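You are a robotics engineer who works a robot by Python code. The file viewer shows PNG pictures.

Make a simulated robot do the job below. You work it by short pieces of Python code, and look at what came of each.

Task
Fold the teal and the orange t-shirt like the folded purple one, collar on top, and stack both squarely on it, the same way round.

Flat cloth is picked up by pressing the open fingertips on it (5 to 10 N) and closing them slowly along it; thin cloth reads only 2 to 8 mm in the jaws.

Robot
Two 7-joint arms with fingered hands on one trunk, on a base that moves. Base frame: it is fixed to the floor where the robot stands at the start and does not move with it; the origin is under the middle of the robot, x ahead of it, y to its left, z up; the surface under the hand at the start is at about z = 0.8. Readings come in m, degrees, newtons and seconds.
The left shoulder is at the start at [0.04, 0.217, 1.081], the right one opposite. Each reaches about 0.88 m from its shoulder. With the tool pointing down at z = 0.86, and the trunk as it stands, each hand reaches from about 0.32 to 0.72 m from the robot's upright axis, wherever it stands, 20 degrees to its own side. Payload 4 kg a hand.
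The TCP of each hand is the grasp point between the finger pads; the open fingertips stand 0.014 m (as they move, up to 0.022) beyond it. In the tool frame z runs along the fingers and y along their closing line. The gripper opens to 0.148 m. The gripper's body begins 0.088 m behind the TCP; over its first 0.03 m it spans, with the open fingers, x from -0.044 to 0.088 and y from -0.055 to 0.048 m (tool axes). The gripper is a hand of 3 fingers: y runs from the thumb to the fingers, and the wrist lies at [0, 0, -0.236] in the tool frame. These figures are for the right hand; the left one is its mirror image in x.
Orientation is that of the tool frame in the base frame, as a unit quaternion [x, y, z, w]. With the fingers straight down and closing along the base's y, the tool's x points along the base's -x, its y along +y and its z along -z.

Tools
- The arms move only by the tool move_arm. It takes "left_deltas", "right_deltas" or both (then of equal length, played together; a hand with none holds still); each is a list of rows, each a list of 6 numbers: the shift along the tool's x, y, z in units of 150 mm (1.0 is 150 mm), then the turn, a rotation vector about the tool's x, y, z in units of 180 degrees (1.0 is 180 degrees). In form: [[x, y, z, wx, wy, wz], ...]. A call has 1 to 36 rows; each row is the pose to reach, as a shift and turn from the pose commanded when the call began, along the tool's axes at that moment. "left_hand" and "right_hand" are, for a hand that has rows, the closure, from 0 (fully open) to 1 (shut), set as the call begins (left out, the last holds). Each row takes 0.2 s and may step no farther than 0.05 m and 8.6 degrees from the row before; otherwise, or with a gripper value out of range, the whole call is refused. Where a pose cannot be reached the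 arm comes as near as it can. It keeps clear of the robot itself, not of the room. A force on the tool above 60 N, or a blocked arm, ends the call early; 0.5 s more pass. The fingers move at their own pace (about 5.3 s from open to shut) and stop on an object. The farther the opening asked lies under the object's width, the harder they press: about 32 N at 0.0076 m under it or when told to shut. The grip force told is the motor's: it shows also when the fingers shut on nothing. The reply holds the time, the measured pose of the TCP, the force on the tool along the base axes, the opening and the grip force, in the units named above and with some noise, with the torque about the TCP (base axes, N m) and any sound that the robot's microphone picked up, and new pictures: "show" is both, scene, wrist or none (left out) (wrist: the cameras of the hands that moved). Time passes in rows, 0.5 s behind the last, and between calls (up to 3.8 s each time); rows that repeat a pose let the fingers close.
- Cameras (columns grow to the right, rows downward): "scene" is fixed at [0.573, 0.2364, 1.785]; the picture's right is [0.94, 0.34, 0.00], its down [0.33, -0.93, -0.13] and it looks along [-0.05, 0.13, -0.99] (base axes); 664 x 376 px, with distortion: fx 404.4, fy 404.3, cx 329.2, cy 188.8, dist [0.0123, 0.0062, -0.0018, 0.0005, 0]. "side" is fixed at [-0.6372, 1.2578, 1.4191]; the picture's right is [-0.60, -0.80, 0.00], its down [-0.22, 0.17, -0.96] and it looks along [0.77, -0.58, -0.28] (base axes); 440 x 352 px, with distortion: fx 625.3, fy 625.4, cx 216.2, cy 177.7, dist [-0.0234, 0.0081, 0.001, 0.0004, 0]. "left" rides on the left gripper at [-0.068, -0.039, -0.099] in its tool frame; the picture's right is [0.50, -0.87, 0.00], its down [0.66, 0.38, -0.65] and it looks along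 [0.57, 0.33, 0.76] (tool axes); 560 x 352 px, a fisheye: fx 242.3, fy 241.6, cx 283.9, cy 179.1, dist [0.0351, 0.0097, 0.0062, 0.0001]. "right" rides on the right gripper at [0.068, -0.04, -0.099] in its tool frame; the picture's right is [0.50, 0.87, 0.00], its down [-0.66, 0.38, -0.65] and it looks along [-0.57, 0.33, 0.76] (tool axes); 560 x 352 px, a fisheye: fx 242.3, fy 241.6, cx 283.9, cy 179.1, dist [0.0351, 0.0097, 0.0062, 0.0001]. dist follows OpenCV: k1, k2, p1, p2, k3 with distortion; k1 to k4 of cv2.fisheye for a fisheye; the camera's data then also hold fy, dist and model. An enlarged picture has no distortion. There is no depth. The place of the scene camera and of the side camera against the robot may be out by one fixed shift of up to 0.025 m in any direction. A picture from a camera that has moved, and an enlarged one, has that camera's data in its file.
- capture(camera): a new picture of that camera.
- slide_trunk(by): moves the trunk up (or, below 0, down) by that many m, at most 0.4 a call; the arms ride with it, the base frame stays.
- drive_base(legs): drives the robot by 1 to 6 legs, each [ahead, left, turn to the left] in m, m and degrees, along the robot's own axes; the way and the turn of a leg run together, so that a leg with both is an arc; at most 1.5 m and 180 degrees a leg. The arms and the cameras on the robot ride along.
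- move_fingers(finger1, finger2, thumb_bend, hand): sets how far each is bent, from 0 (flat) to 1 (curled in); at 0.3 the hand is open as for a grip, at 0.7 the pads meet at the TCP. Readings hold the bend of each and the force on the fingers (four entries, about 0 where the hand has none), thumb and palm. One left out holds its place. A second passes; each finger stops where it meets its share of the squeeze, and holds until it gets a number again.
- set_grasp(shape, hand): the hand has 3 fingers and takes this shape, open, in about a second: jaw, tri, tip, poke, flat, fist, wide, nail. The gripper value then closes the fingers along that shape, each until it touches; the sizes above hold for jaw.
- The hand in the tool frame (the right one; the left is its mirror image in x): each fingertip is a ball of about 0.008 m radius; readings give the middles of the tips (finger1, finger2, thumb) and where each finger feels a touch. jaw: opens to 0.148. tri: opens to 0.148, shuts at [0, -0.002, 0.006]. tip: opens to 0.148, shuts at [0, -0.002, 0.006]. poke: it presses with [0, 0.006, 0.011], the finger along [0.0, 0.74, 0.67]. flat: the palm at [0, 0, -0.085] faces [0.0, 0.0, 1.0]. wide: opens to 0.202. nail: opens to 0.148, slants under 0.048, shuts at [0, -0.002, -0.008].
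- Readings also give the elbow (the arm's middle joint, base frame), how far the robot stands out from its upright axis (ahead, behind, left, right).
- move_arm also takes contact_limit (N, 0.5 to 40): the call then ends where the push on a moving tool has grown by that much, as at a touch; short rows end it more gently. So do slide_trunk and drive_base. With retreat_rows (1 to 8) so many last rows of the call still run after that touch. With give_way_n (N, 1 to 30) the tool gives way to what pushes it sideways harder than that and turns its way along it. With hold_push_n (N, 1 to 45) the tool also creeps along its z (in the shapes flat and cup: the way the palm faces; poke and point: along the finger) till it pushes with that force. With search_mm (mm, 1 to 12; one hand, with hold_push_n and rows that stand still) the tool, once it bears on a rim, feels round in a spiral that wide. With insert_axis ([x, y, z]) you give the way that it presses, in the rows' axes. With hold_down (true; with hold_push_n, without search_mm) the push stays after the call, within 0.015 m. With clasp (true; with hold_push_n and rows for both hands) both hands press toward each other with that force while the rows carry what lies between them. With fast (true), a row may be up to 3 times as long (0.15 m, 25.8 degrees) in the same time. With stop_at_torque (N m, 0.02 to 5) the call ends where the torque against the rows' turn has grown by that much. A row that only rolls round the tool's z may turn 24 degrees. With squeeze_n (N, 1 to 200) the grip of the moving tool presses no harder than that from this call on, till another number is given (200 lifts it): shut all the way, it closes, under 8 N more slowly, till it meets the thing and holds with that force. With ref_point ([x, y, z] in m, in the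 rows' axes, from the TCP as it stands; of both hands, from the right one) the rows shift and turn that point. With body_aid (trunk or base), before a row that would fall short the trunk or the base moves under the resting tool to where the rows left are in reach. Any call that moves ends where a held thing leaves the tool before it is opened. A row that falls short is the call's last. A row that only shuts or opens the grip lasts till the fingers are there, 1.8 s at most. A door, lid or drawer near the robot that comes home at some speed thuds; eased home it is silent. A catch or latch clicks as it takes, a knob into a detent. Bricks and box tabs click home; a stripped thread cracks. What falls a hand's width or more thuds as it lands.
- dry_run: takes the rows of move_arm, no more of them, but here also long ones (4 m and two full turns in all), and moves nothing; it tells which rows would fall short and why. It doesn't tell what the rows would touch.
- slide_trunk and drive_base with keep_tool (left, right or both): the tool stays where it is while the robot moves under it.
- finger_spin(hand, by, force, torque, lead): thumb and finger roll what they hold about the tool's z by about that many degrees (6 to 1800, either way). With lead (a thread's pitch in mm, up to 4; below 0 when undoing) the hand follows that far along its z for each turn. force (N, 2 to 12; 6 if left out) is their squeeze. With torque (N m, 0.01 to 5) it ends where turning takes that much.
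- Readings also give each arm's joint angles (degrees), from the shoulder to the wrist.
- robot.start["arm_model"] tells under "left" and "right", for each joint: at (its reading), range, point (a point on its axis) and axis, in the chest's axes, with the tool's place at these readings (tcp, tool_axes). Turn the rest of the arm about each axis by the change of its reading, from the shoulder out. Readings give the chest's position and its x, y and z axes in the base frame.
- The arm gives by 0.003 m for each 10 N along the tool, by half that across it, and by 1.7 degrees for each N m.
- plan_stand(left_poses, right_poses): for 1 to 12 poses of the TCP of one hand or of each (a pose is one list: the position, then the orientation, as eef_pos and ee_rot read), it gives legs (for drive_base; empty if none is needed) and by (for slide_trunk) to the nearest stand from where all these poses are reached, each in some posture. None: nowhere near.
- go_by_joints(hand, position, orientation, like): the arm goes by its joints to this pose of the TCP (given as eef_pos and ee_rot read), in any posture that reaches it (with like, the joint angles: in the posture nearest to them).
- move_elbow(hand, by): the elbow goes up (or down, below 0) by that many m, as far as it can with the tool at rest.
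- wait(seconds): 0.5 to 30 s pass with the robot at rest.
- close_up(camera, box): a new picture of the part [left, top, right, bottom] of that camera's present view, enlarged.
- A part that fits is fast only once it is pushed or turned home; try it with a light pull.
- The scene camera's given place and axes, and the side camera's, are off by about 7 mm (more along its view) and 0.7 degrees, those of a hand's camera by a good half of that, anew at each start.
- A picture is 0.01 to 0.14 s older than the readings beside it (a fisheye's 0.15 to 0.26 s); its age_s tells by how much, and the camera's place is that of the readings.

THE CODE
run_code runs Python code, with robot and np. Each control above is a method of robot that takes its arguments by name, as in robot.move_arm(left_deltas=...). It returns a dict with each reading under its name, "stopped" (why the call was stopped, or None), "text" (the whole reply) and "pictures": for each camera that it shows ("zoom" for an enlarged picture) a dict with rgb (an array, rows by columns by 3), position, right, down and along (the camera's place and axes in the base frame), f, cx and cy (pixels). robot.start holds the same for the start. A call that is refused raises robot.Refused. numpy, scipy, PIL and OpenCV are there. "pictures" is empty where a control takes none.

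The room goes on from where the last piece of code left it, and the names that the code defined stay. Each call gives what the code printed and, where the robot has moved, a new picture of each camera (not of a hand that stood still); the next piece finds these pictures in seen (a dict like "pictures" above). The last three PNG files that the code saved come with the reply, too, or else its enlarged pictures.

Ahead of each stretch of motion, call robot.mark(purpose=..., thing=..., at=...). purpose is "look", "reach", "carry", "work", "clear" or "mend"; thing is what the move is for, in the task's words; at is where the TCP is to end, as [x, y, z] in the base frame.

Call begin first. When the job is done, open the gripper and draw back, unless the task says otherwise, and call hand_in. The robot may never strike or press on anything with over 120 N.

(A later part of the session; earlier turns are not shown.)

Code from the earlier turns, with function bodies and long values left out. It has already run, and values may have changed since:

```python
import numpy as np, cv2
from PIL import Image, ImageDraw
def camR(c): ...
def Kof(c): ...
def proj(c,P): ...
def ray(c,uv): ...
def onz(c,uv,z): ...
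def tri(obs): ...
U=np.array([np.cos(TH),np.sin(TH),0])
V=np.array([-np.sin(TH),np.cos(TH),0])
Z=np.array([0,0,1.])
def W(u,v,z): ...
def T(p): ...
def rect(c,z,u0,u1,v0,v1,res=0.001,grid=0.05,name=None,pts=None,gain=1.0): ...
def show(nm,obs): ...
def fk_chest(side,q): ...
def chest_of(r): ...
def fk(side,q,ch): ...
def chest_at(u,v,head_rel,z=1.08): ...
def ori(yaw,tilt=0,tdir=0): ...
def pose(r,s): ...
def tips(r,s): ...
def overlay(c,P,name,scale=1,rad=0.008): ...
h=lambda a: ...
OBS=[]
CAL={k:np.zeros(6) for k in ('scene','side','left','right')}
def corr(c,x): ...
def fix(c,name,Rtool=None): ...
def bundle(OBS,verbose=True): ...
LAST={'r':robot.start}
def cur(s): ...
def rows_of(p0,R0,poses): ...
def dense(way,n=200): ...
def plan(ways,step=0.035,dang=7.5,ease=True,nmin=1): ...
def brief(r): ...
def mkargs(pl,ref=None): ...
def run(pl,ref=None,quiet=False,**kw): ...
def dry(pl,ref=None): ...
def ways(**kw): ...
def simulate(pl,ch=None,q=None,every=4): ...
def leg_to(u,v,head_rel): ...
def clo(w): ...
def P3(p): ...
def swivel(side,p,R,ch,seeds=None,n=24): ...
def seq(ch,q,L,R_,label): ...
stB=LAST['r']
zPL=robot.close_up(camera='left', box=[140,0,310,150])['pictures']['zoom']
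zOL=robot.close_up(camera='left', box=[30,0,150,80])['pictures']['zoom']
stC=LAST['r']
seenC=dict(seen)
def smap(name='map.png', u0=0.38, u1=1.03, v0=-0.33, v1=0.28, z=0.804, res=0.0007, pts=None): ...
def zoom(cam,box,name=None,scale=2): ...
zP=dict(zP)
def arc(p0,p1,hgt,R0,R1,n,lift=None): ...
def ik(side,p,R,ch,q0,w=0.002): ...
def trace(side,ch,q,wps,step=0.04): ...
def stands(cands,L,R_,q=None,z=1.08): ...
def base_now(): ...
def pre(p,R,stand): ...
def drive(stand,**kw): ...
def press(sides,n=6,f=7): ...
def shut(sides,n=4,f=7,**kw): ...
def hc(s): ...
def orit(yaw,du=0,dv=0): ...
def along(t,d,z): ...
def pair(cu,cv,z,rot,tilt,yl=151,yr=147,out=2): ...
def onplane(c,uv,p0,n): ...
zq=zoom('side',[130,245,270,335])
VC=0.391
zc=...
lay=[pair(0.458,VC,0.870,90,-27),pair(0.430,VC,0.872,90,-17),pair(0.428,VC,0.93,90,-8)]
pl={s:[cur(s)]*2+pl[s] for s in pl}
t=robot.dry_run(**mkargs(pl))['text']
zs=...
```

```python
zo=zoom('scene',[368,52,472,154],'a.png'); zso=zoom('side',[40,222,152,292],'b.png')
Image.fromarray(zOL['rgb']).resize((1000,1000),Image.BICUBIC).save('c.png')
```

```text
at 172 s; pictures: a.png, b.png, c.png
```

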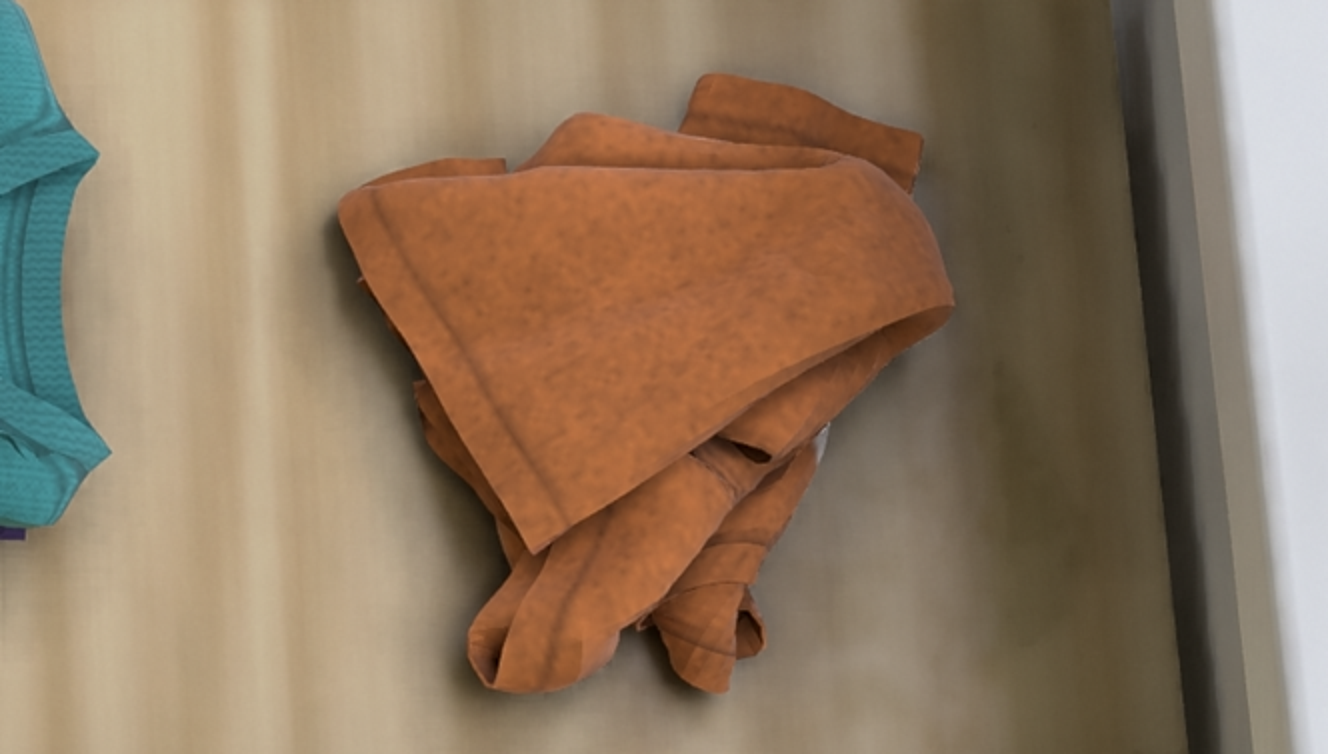

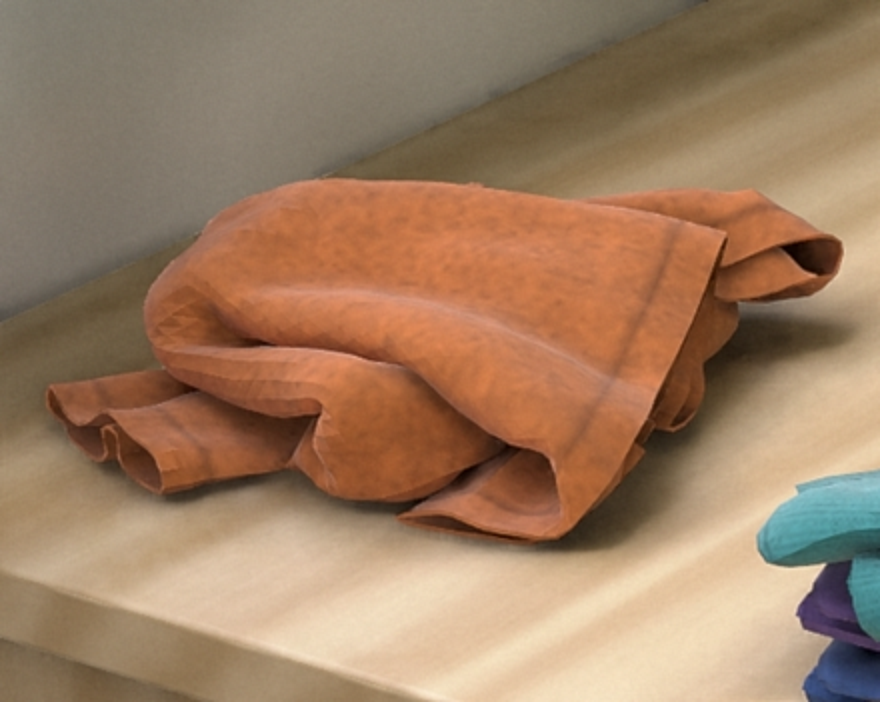

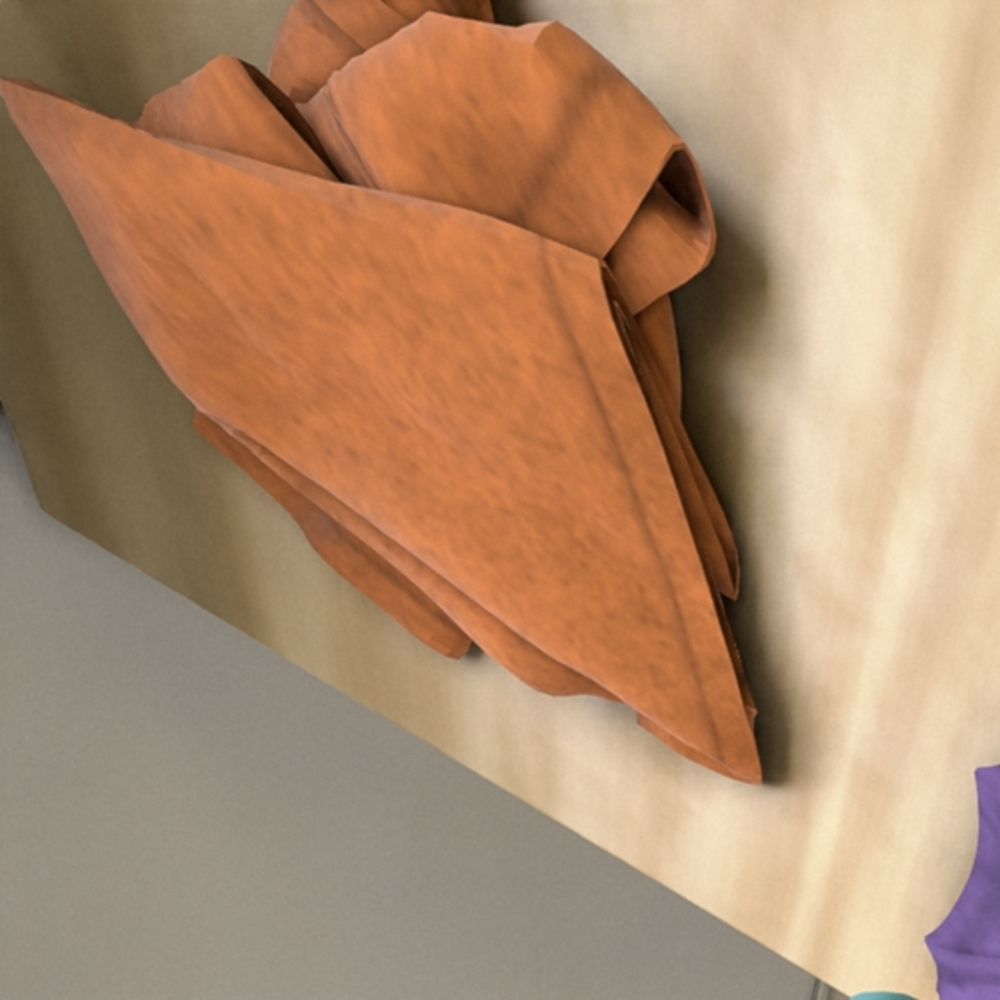

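```python
cO=fix(zOL,'left',pose(stB,'left')[1]); k=lambda a:(np.array(a,float)+0.5)*0.56-0.5
for nm,a_,b_,c_ in [('H1',(535,553),(725,232),(603,262)),('H1 stitch',(570,526),(680,222),(543,238)),('H2',(505,160),(398,517),(640,720)),('curl',(340,205),(565,535),(762,782)),
                 ('sleeve tip',(490,688),(838,245),(683,148)),('far sleeve c1',(922,135),(48,388),None),('far sleeve c2',(705,76),(163,492),(460,657)),('far fold',(952,305),None,(3,80)),('lower bit',(415,385),(668,430),(737,598))]:
    obs=[(zo,h(a_))]+([(zso,h(b_))] if b_ else [])+([(cO,k(c_))] if c_ else [])
    show(nm,obs)
```

```text
H1 [0.804 0.294 0.837] [0.635 0.574 0.837] [0.0031 0.0037 0.0064]
H1 stitch [0.816 0.301 0.84 ] [0.644 0.585 0.84 ] [0.0023 0.0033 0.0054]
H2 [0.809 0.444 0.799] [0.584 0.714 0.799] [0.0037 0.0021 0.0054]
curl [0.754 0.431 0.801] [0.537 0.682 0.801] [0.0008 0.0037 0.0043]
sleeve tip [0.791 0.253 0.822] [0.638 0.531 0.822] [0.0015 0.0028 0.0041]
far sleeve c1 [0.952 0.444 0.81 ] [0.717 0.768 0.81 ] [0.001 0.001]
far sleeve c2 [0.879 0.47  0.801] [0.639 0.765 0.801] [0.0049 0.002  0.0057]
far fold [0.952 0.375 0.829] [0.742 0.704 0.829] [0.0022 0.0022]
lower bit [0.773 0.363 0.804] [0.581 0.626 0.804] [0.0032 0.0022 0.0051]
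at 172 s; pictures: none, as the robot has not moved
```

```python
def raw(c,name,Rt=None):
    x=CAL[name]
    if Rt is not None: x=np.r_[Rt@x[:3],Rt@x[3:]]
    return corr(c,-x)
RlB=pose(stB,'left')[1]; RrC=pose(stC,'right')[1]
OBS2=list(OBS)
rzo,rzso,rzP,rzq=raw(zo,'scene'),raw(zso,'side'),raw(zP,'scene'),raw(zq,'side')
for nm,a_,b_,c_ in [('oH1',(535,553),(725,232),(603,262)),('oH1s',(570,526),(680,222),(543,238)),('oH2',(505,160),(398,517),(640,720))]:
    OBS2+= [('scene',rzo,h(a_),nm),('side',rzso,h(b_),nm),('left',zOL,k(c_),nm,RlB)]
for nm,a_,b_,c_ in [('pR',(484,256),(124,97),(175,103)),('pL',(476,122),(47,149),(124,272)),('pc',(334,190),(196,151),(303,313)),('p1',(235,222),(290,159),(409,358)),('p2',(232,171),(270,178),(387,402))]:
    OBS2+= [('scene',rzP,np.array(a_,float),nm),('side',rzq,np.array(b_,float),nm),('left',zPL,np.array(c_,float),nm,RlB)]
OBS2+=[('right',seenC['right'],np.array((310.5,81.)),'nH',RrC),('right',seenC['right'],np.array((244,244.)),'nB',RrC)]
cal2,pts2=bundle(OBS2)
for k_ in pts2: print(k_,np.round(T(pts2[k_]),4))
CAL.update(cal2)
zo=fix(rzo,'scene'); zso=fix(rzso,'side'); cO=fix(zOL,'left',RlB)
for nm,a_,b_,c_ in [('curl',(340,205),(565,535),(762,782)),('sleeve tip',(490,688),(838,245),(683,148)),('lower bit',(415,385),(668,430),(737,598))]:
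    show(nm,[(zo,h(a_)),(zso,h(b_)),(cO,k(c_))])
```

```text
rms 0.5753496632566981
scene [-0.0041  0.0145 -0.0067] [0.16 0.21 0.45]
side [-0.0013  0.0103 -0.0069] [-0.04 -0.14  0.33]
left [-0.0015  0.0018 -0.0031] [-0.14 -0.25 -0.06]
right [-0.0018  0.0015 -0.0012] [ 0.1   0.06 -0.19]
fA [0.9688 0.0179 0.8   ]
fB [ 0.9178 -0.0629  0.803 ]
fC [0.7766 0.1204 0.8002]
fH [ 0.88   -0.2805  0.8013]
fP [ 0.8794 -0.0467  0.8007]
nA [0.4877 0.0135 0.8007]
nB [ 0.5404 -0.068   0.8027]
nC [0.6761 0.1192 0.8004]
nH [ 0.5803 -0.2827  0.8013]
nP [ 0.5756 -0.0524  0.8008]
oH1 [0.8025 0.2948 0.8377]
oH1s [0.8152 0.3013 0.8421]
oH2 [0.8087 0.4435 0.8004]
p1 [0.4975 0.3759 0.8329]
p2 [0.4944 0.4087 0.8336]
pL [0.6543 0.4403 0.8283]
pR [0.6563 0.3472 0.8315]
pc [0.5616 0.395  0.831 ]
curl [0.753 0.431 0.802] [0.537 0.682 0.802] [0.003  0.0019 0.0011]
sleeve tip [0.79  0.254 0.824] [0.638 0.532 0.824] [0.0018 0.0007 0.0012]
lower bit [0.773 0.363 0.805] [0.581 0.626 0.805] [0.0002 0.0001 0.0003]
at 172 s; pictures: none, as the robot has not moved
```

```python
H1=W(0.803,0.295,0.838)
SD=(0.12,0.35,0)
dirH=20
fw=np.cos(np.radians(dirH))*U+np.sin(np.radians(dirH))*V; sdv=np.cross(Z,fw)
OH=ori(260,55,dirH)
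Cg=H1+sdv*0.028+fw*0.016+Z*0.005
pre_g=Cg-fw*0.075+Z*0.035
robot.mark(purpose='reach',thing='orange t-shirt, top hem corner',at=P3(Cg))
res=stands([SD],[(W(0.56,0.55,1.02),ori(215))],[(W(0.62,0.27,0.96),ori(250,30,dirH)),(pre_g,OH),(Cg,OH)])
r=drive(SD)
pl=plan(ways(left=[(W(0.52,0.50,0.97),ori(228)),(W(0.55,0.56,1.02),ori(210))],right=[(W(0.63,0.275,0.955),ori(250,32,dirH)),(pre_g,OH)]),step=0.03,dang=6)
simulate(pl); t=robot.dry_run(**mkargs(pl))['text']; print(t)
if t.startswith('every'):
    r=run(pl,right_hand=clo(0.036)); zr=zoom('right',[160,0,400,240],'a.png'); zs=zoom('side',[40,200,200,310],'b.png')
```

```text
(0.12, 0.35, 0) | l elb v 0.69..0.78 zmin 1.20 q2 24..41 q4 106..122 q6 100..112 q7 60..120 err 0.000 | r elb v -0.04..0.04 zmin 1.10 q2 19..32 q4 90..128 q6 49..91 q7 0..18 err 0.003
l uvz [0.4989 0.3731 0.9295] yaw -121.7 z [ 0.14 -0.04 -0.99] F [-0.2  0.1  0.4] w 0.0424 g 0.1 elb [0.496 0.659 1.189] q [108, 19, -93, 124, -113, 100, 132]
r uvz [0.4923 0.2533 0.9298] yaw -125.7 z [ 0.15  0.02 -0.99] F [-0.8  0.1  0.3] w 0.0438 g 0.0 elb [ 0.46  -0.028  1.213] q [115, 31, -100, 132, -109, 93, 17]
t 173.8 base [0.12  0.349] head 0.0 chest z 1.0789
left rows 11 worst 0.0000 q [123, 43, -103, 109, -101, 113, 56] elbow end [0.401 0.795 1.232] elbow v [0.673 0.795] zmin 1.189
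right rows 11 worst 0.0032 q [102, 27, -118, 110, -163, 60, 18] elbow end [ 0.492 -0.009  1.138] elbow v [-0.037 -0.009] zmin 1.138
right hand would fall short: row 11 (row 11: joint 5 at its end (1 is at the shoulder); short by 0.016 m and 3.0 degrees; another posture of the arm reaches the last pose; with body_aid the robot looks for a place from which the rows are in reach)
left fingertips at the last pose, as now bent (base frame): [[0.272, 0.728, 1.013], [0.312, 0.698, 1.013], [0.319, 0.748, 1.013]]
right fingertips at the last pose, as now bent (base frame): [[0.599, 0.545, 0.886], [0.564, 0.547, 0.85], [0.566, 0.582, 0.886]]
at 174 s; pictures: scene, right, left, side
```

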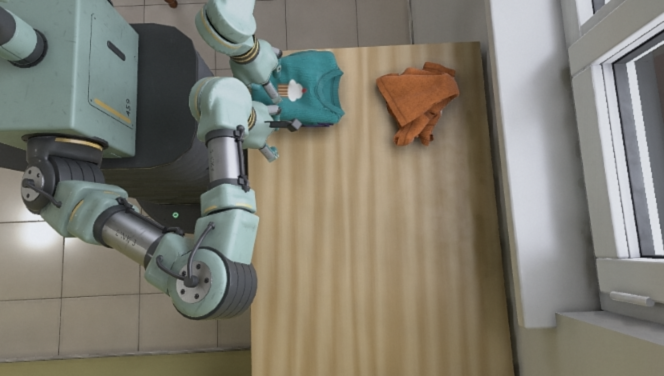

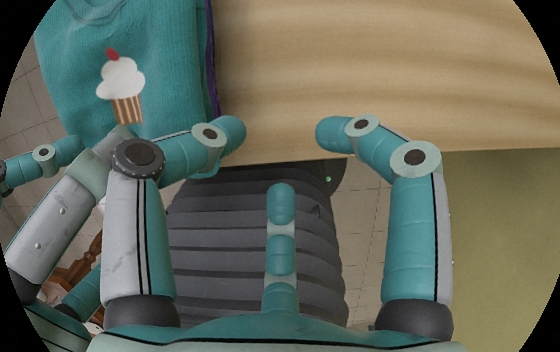

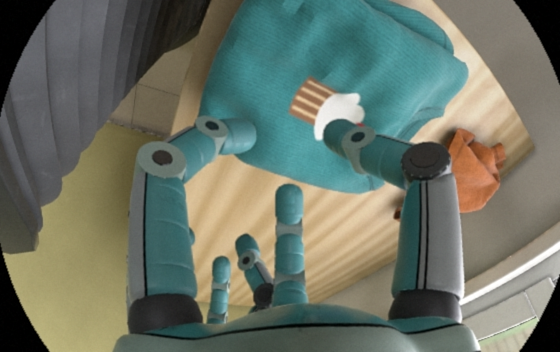

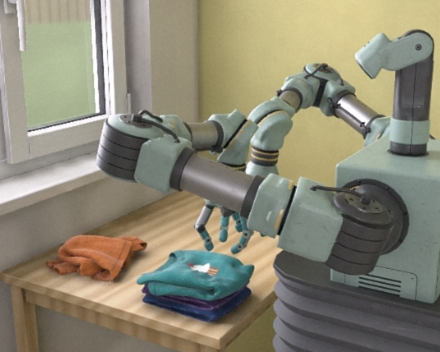

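```python
for td,tl_ in [(30,50),(35,52),(40,55),(40,50),(30,45)]:
    fw2=np.cos(np.radians(td))*U+np.sin(np.radians(td))*V
    OH=ori(td+240,tl_,td); pre_g=Cg-fw2*0.06+Z*0.035
    pl=plan(ways(left=[(W(0.52,0.50,0.97),ori(228)),(W(0.55,0.56,1.02),ori(210)),(W(0.55,0.56,1.02),ori(210))],right=[(W(0.63,0.26,0.955),ori(255,30,td)),(pre_g,OH),(Cg,OH)]),step=0.03,dang=6)
    print(td,tl_); simulate({'right':pl['right']}); print(robot.dry_run(**mkargs(pl))['text'].split('\n')[0])
```

```text
30 50
right rows 14 worst 0.0000 q [89, 24, -105, 87, -144, 45, -13] elbow end [0.505 0.01  1.066] elbow v [-0.064  0.01 ] zmin 1.066
every row is in reach
35 52
right rows 14 worst 0.0000 q [87, 26, -103, 87, -141, 39, -19] elbow end [ 5.000e-01 -1.000e-03  1.056e+00] elbow v [-0.072 -0.001] zmin 1.056
every row is in reach
40 55
right rows 15 worst 0.0000 q [85, 28, -101, 86, -136, 32, -25] elbow end [ 0.494 -0.012  1.045] elbow v [-0.078 -0.012] zmin 1.045
every row is in reach
40 50
right rows 15 worst 0.0000 q [88, 26, -102, 83, -127, 36, -34] elbow end [ 5.000e-01 -1.000e-03  1.059e+00] elbow v [-0.078 -0.001] zmin 1.059
every row is in reach
30 45
right rows 14 worst 0.0000 q [91, 22, -105, 84, -134, 47, -21] elbow end [0.509 0.022 1.079] elbow v [-0.064  0.022] zmin 1.079
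every row is in reach
at 174 s; pictures: scene, side
```

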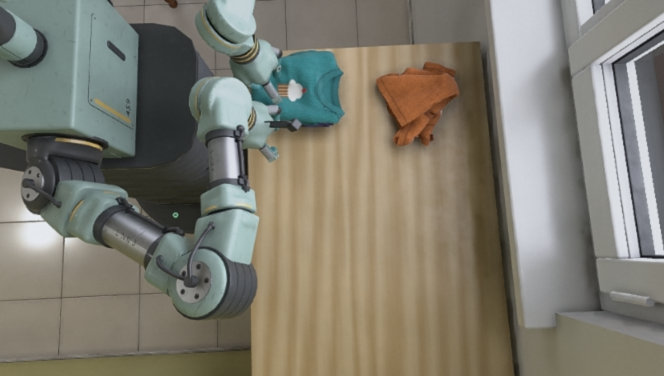

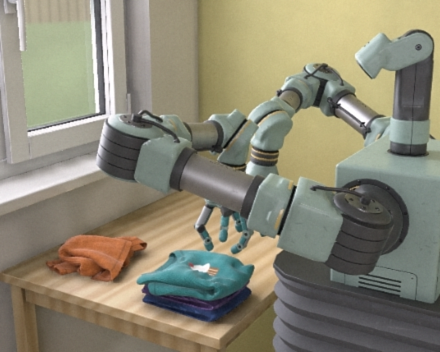

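```python
zl0=zoom('left',[380,115,510,245],'c.png',1)
td=30; fw2=np.cos(np.radians(td))*U+np.sin(np.radians(td))*V
OH=ori(td+240,52,td); pre_g=Cg-fw2*0.06+Z*0.03
pl=plan(ways(left=[(W(0.52,0.50,0.97),ori(228)),(W(0.55,0.56,1.02),ori(210))],right=[(W(0.64,0.255,0.95),ori(255,30,td)),(pre_g,OH)]),step=0.03,dang=6)
t=robot.dry_run(**mkargs(pl))['text']; print(t)
if t.startswith('every'):
    r=run(pl,right_hand=clo(0.036)); zr=zoom('right',[160,0,400,240],'a.png'); zs=zoom('side',[40,200,200,310],'b.png')
```

```text
every row is in reach
left fingertips at the last pose, as now bent (base frame): [[0.272, 0.728, 1.013], [0.312, 0.698, 1.013], [0.319, 0.748, 1.013]]
right fingertips at the last pose, as now bent (base frame): [[0.62, 0.553, 0.88], [0.584, 0.547, 0.846], [0.58, 0.584, 0.88]]
l uvz [0.5506 0.5608 1.0193] yaw -150.0 z [-0. -0. -1.] F [ 0.2  0.2 -0.2] w 0.0424 g 0.0 elb [0.4   0.797 1.232] q [124, 44, -102, 110, -101, 113, 57]
r uvz [0.7573 0.2964 0.8727] yaw -79.8 z [ 0.68  0.39 -0.62] F [-4.6 -0.1 -0.7] w 0.0355 g 0.2 elb [ 0.48  -0.044  1.083] q [92, 34, -104, 106, -154, 53, -7]
t 177.5 base [0.12  0.349] head 0.0 chest z 1.0792
   left joints allow a turn about the tool's z of [230.0, -120.0]
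   right joints allow a turn about the tool's z of [220.0, -200.0]
at 177 s; pictures: scene, right, left, side, c.png, a.png, b.png
```

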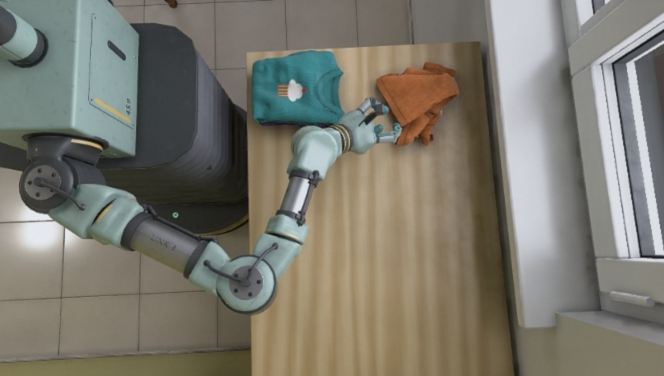

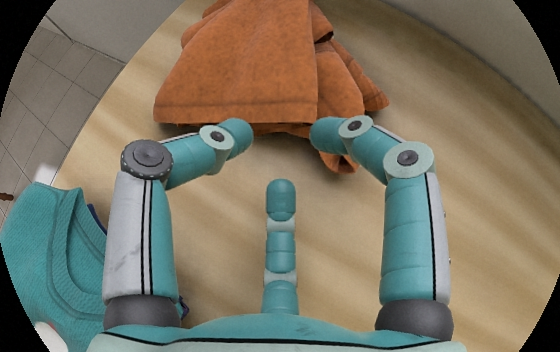

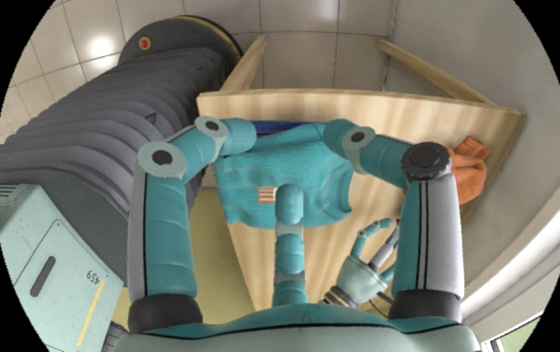

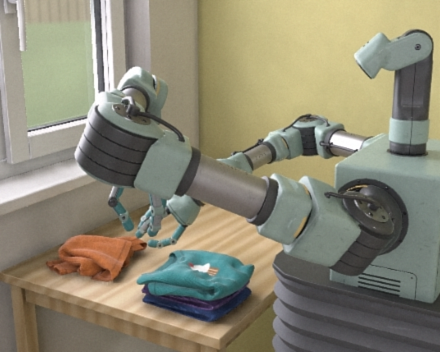

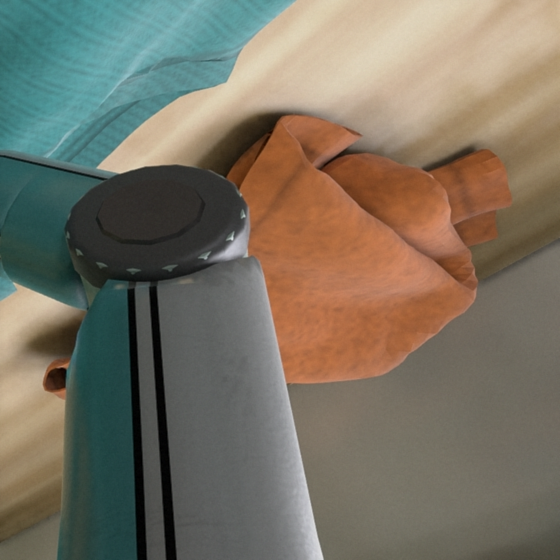

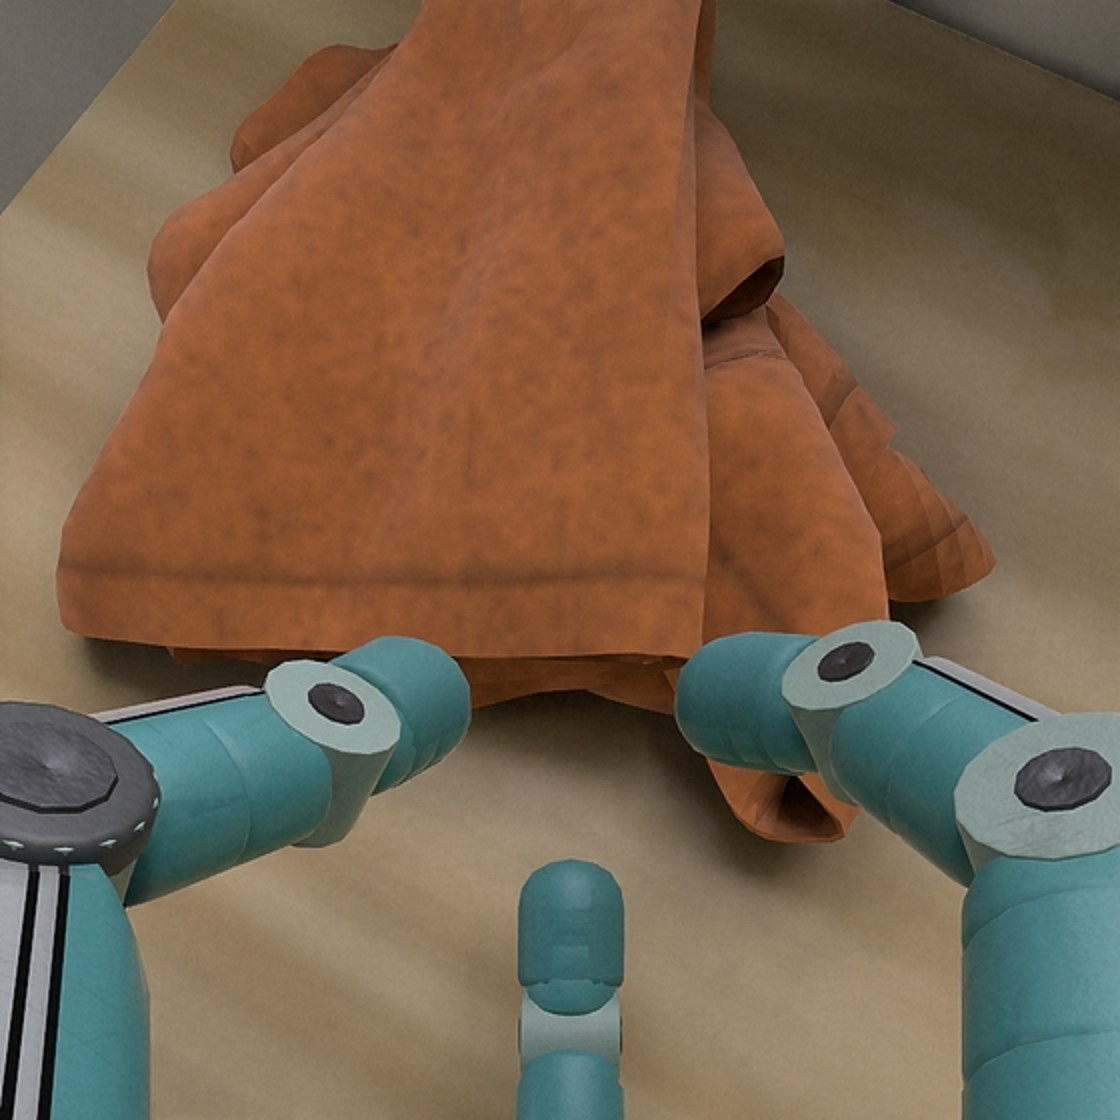

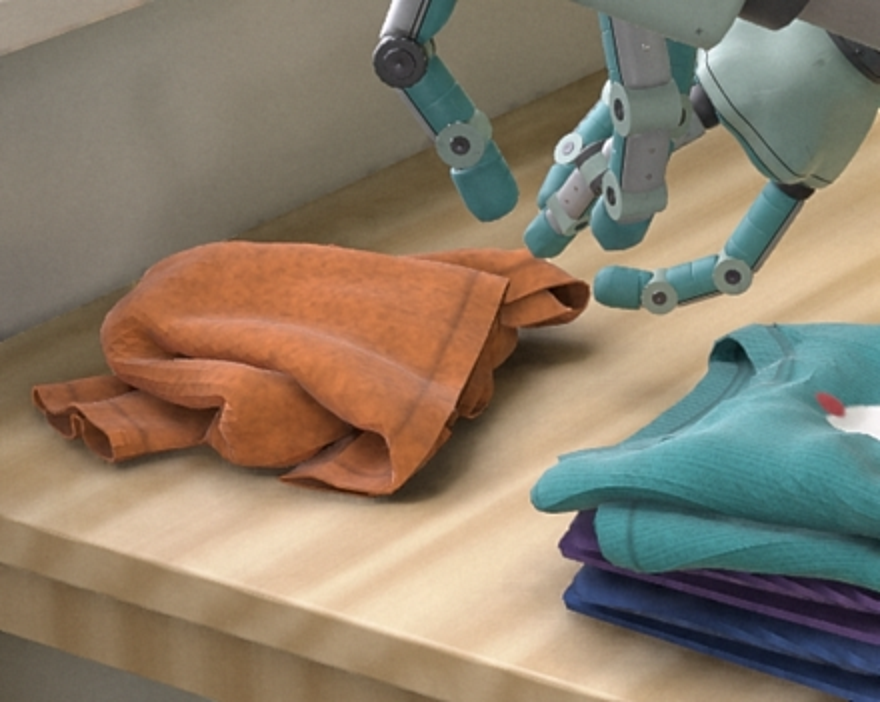

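```python
def curve_match(c1,uv,c2,poly):
    poly=np.array(poly,float); t=np.linspace(0,len(poly)-1,400); pp=np.stack([np.interp(t,np.arange(len(poly)),poly[:,j]) for j in (0,1)],1)
    best=min((( sum(tri([(c1,uv),(c2,q)])[1]),i) for i,q in enumerate(pp[::4])))
    return tri([(c1,uv),(c2,pp[::4][best[1]])])[0],best[0]
edge=h([(704,655),(560,656),(470,654),(330,648),(170,642),(75,635)])
show('H1',[(zs,h((508,277))),(zr,h((703,655)))])
for uv in [(503,295),(495,320),(485,348),(470,385),(455,415),(420,465)]:
    p,e=curve_match(zs,h(uv),zr,edge); print(uv,np.round(T(p),3),round(e,4))
print(np.round(T(tips(LAST['r'],'right')),3), T(Cg))
zoom('side',[115,235,150,263],'b.png');
```

```text
H1 [0.803 0.295 0.84 ] [0.634 0.575 0.84 ] [0.0005 0.0005]
(503, 295) [0.769 0.341 0.855] 0.0
(495, 320) [0.791 0.321 0.831] 0.0008
(485, 348) [0.796 0.324 0.818] 0.0018
(470, 385) [0.802 0.328 0.801] 0.0024
(455, 415) [0.808 0.332 0.786] 0.0017
(420, 465) [0.749 0.423 0.812] 0.0004
[[0.779 0.283 0.88 ]
 [0.747 0.291 0.849]
 [0.757 0.322 0.879]] [0.80845852 0.32678372 0.843     ]
at 177 s; pictures: b.png
```

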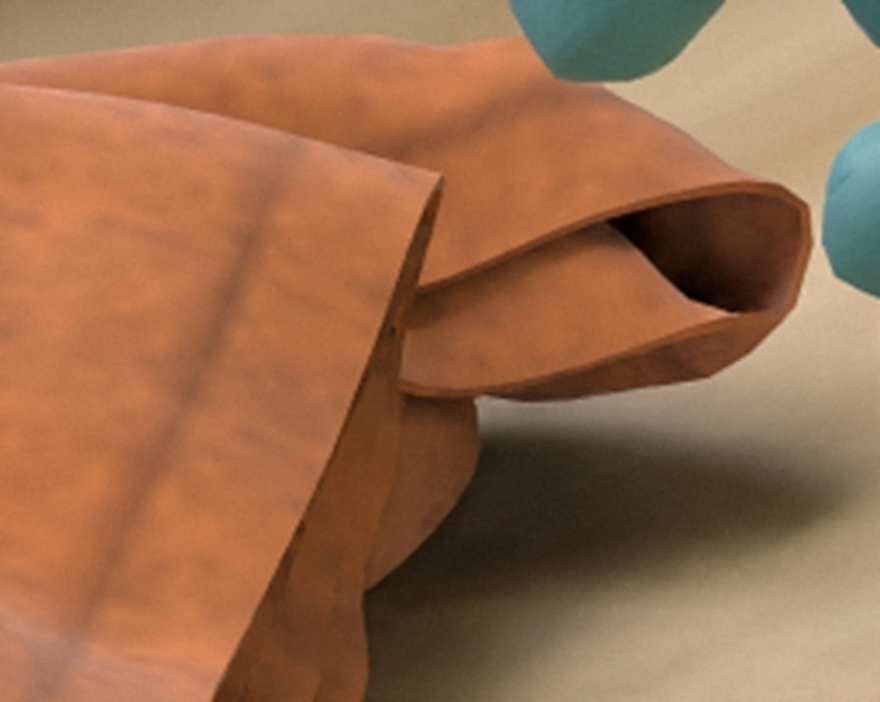

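```python
zz=zoom('side',[115,235,150,263])
zs2=zoom('scene',[368,52,472,154])
e0=onz(zo,h((535,553)),0.839); e1=onz(zo,h((440,410)),0.842); dd=(e1-e0); dd[2]=0; dd/=np.linalg.norm(dd); nn=np.cross(dd,Z); print(T(e0),T(e1),T(nn))
for nm,uv in [('corner',(441,176)),('top',(400,290)),('top',(355,410)),('top',(295,530)),('top',(215,695)),('low',(418,290)),('low',(402,385)),('low',(380,500)),('low',(365,590)),('cuff up',(420,287)),('cuff low',(405,388))]:
    o=[onplane(zz,h(uv),e0+nn*off,nn) for off in (0,-0.005)]
    print(nm,[(round(float((p-e0)@dd),3),round(float(p[2]),3)) for p in o])
```

```text
[0.80323818 0.29346788 0.839     ] [0.77458581 0.3414371  0.842     ] [ 0.85851104  0.51279508 -0.        ]
corner [(0.004, 0.84), (0.037, 0.853)]
top [(0.033, 0.84), (0.066, 0.853)]
top [(0.064, 0.84), (0.096, 0.854)]
top [(0.102, 0.844), (0.133, 0.858)]
top [(0.15, 0.849), (0.18, 0.862)]
low [(0.022, 0.835), (0.055, 0.849)]
low [(0.034, 0.831), (0.067, 0.844)]
low [(0.051, 0.826), (0.083, 0.839)]
low [(0.062, 0.821), (0.094, 0.835)]
cuff up [(0.02, 0.835), (0.053, 0.849)]
cuff low [(0.032, 0.83), (0.065, 0.843)]
at 177 s; pictures: 246_zoom.png, 247_zoom.png
```

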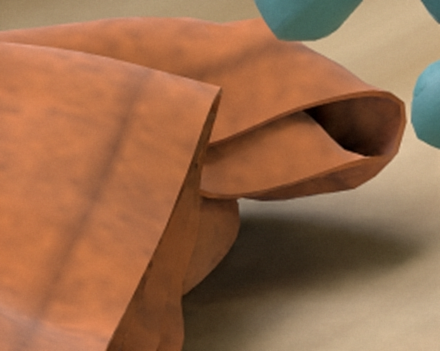

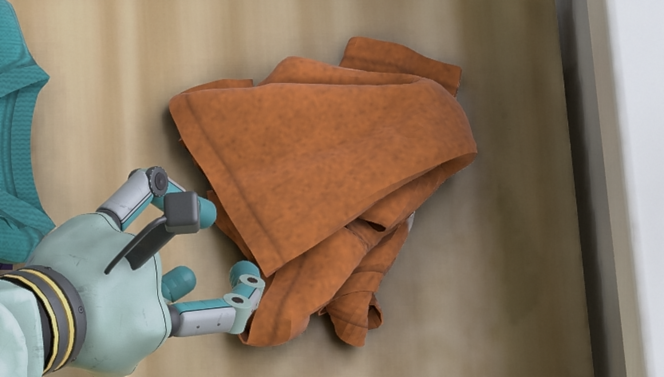

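```python
C=e0+dd*0.025+nn*0.016; C[2]=0.845
g=C-0.006*OH[:,2]
pl=plan(ways(right=[(g-nn*0.028+Z*0.003,OH),(g,OH)]),step=0.012)
r=run(pl); zoom('right',[200,50,360,210],'a.png',1); zoom('side',[100,222,170,278],'b.png')
```

```text
l uvz [0.5505 0.5609 1.0194] yaw -150.0 z [ 0. -0. -1.] F [ 0.1  0.2 -0.3] w 0.0424 g 0.0 elb [0.4   0.798 1.233] q [123, 44, -102, 110, -101, 113, 57]
r uvz [0.7999 0.3204 0.8494] yaw -79.6 z [ 0.68  0.4  -0.61] F [-4.4  0.1 -0.2] w 0.0355 g 0.0 elb [ 0.497 -0.007  1.065] q [88, 27, -103, 93, -151, 46, -8]
t 179.2 base [0.12  0.349] head 0.0 chest z 1.0813
   right joints allow a turn about the tool's z of [230.0, -210.0]
at 179 s; pictures: scene, right, side, a.png, b.png
```

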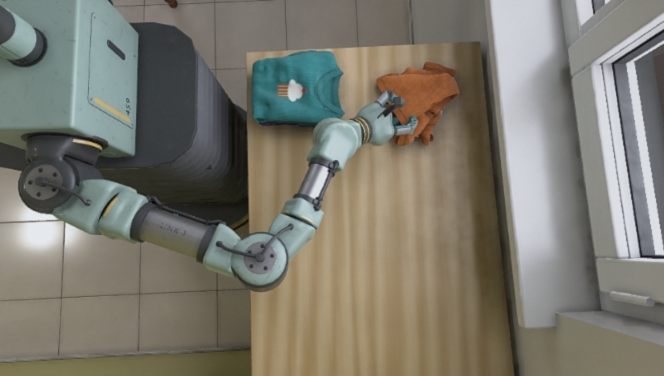

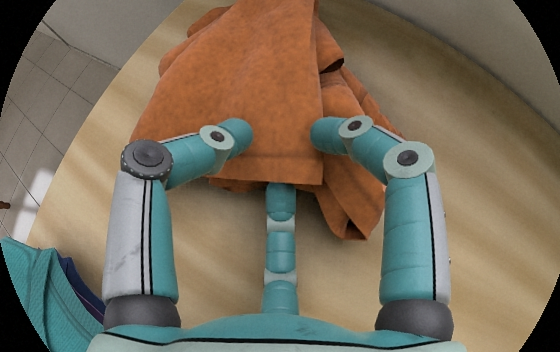

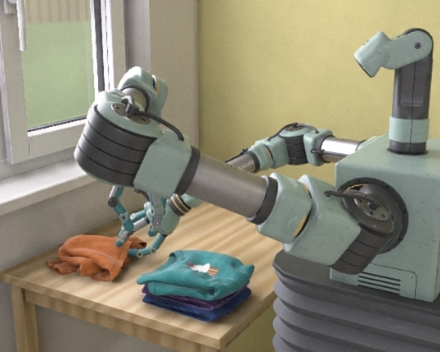

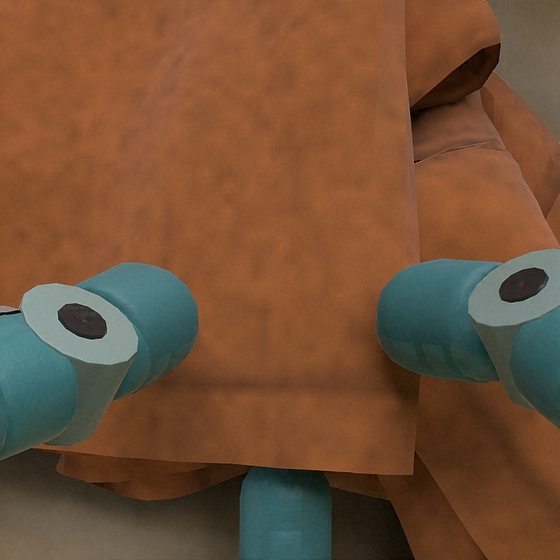

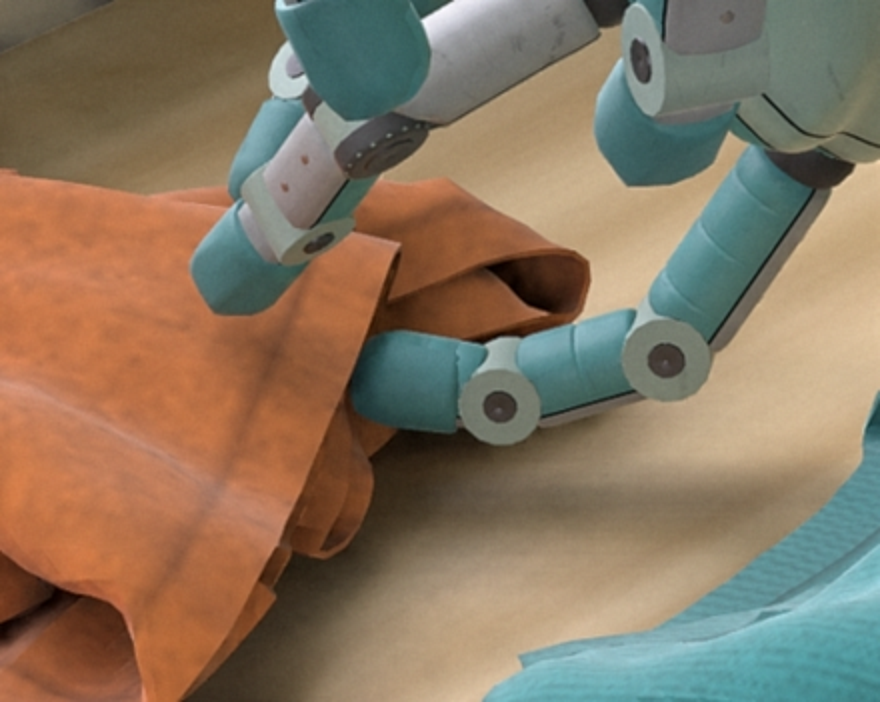

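```python
p,R=cur('right')
pl={'right':[(p+nn*0.006*f,R) for f in (0.5,1,1,1,1,1,1,1,1)]}
robot.mark(purpose='work',thing='orange t-shirt: pinch its hem corner',at=P3(p+nn*0.006))
r=run(pl,right_hand=1.0); zoom('right',[200,50,360,210],'a.png',1)
pl=plan(ways(right=[(p+Z*0.03,R),(W(0.775,0.275,0.95),R)]),step=0.016)
robot.mark(purpose='carry',thing='orange t-shirt to the free part of the table',at=P3(W(0.775,0.275,0.95)))
r=run(pl); zs=zoom('side',[40,160,200,300],'b.png'); zc=zoom('scene',[350,40,480,170],'c.png')
```

```text
l uvz [0.5506 0.5609 1.0193] yaw -150.0 z [ 0. -0. -1.] F [ 0.3  0.1 -0.5] w 0.0424 g 0.2 elb [0.4   0.798 1.233] q [123, 44, -102, 110, -101, 113, 57]
r uvz [0.8055 0.3234 0.8493] yaw -79.6 z [ 0.68  0.4  -0.61] F [-4.5 -0.1 -0.1] w 0.0 g 31.9 elb [ 0.499 -0.002  1.065] q [88, 26, -103, 91, -150, 45, -9]
t 181.2 base [0.12  0.349] head 0.0 chest z 1.0812
   left_mean force [0.04, 0.2, -0.32]
   right_mean force [-3.89, -2.0, -0.17]
   right joints allow a turn about the tool's z of [230.0, -210.0]
l uvz [0.5506 0.5606 1.0194] yaw -150.0 z [-0. -0. -1.] F [ 0.4  0.1 -0.1] w 0.0424 g 0.0 elb [0.399 0.798 1.231] q [124, 44, -102, 110, -101, 113, 57]
r uvz [0.7747 0.2751 0.9495] yaw -79.6 z [ 0.68  0.4  -0.61] F [-4.6  0.4 -0.5] w 0.0 g 31.7 elb [ 0.467 -0.056  1.137] q [102, 36, -104, 103, -138, 50, -15]
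t 183.8 base [0.12  0.349] head 0.0 chest z 1.0784
   right joints allow a turn about the tool's z of [230.0, -220.0]
at 184 s; pictures: scene, right, side, a.png, b.png, c.png
```

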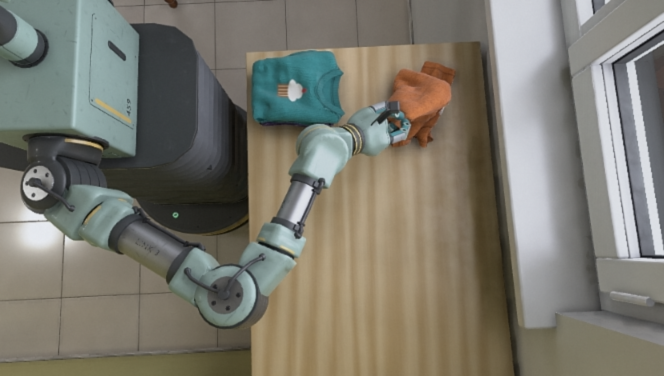

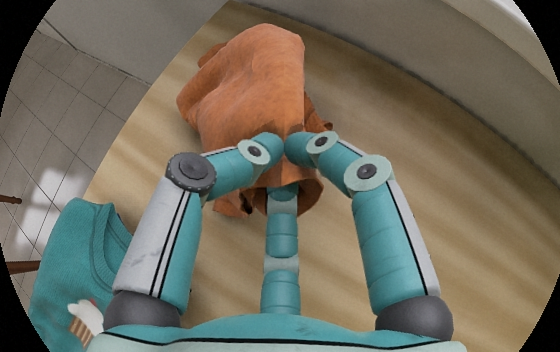

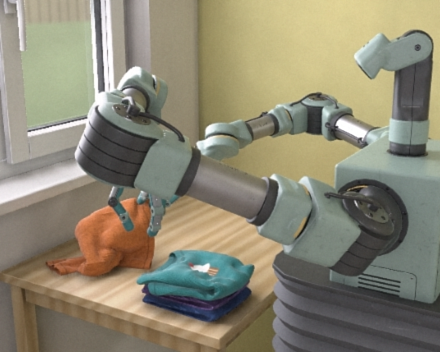

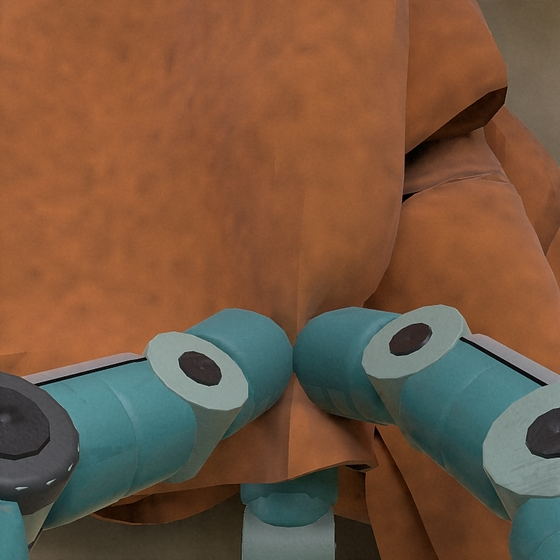

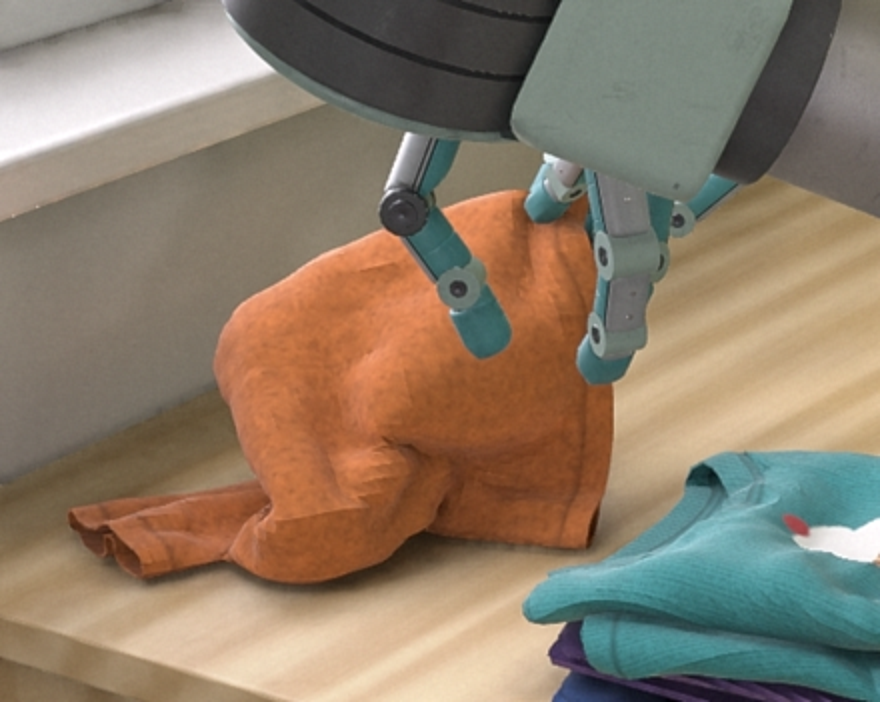

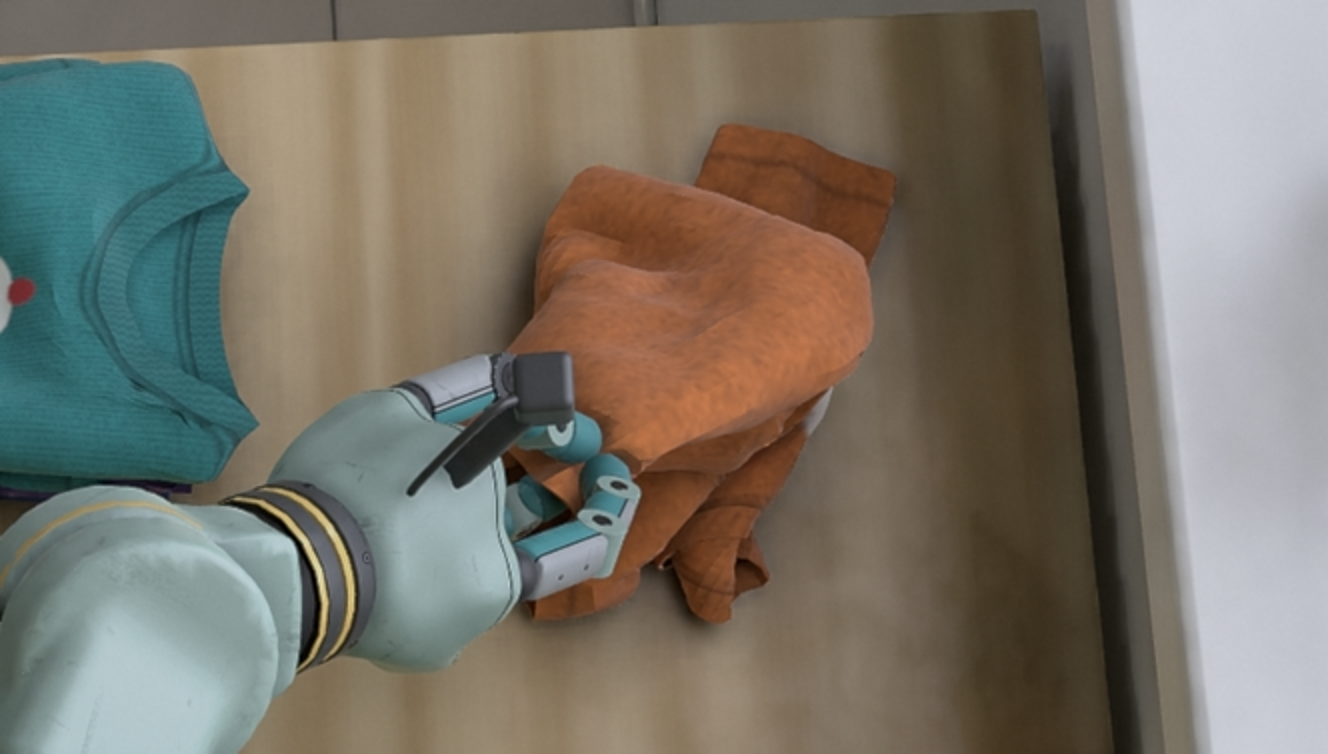

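```python
p,R=cur('right')
pl=plan(ways(right=[(W(0.79,0.25,1.10),ori(265,54,25)),(W(0.77,0.19,1.24),ori(258,58,18)),(W(0.72,0.10,1.30),ori(250,60,10))]),step=0.028,dang=5)
simulate(pl); t=robot.dry_run(**mkargs(pl))['text']; print(t)
if t.startswith('every'):
    r=run(pl); zs=zoom('side',[90,20,330,290],'b.png'); zc=zoom('scene',[290,100,470,260],'c.png')
```

```text
right rows 17 worst 0.0000 q [141, 46, -102, 91, -112, 78, -42] elbow end [ 0.34  -0.107  1.289] elbow v [-0.107 -0.051] zmin 1.142
every row is in reach
right fingertips at the last pose, as now bent (base frame): [[0.641, 0.359, 1.299], [0.631, 0.362, 1.287], [0.633, 0.371, 1.299]]
l uvz [0.5505 0.5599 1.0195] yaw -150.0 z [-0. -0. -1.] F [-0.   0.2  0. ] w 0.0424 g 0.1 elb [0.4   0.797 1.231] q [124, 44, -102, 110, -101, 113, 57]
r uvz [0.7197 0.0991 1.2998] yaw -96.0 z [ 0.85  0.15 -0.5 ] F [-4.  -0.  -0.8] w 0.0 g 31.7 elb [ 0.335 -0.108  1.292] q [142, 46, -103, 91, -112, 77, -42]
t 187.9 base [0.12  0.349] head 0.0 chest z 1.0788
   right joints allow a turn about the tool's z of [240.0, -130.0]
at 189 s; pictures: scene, right, side, b.png, c.png
```

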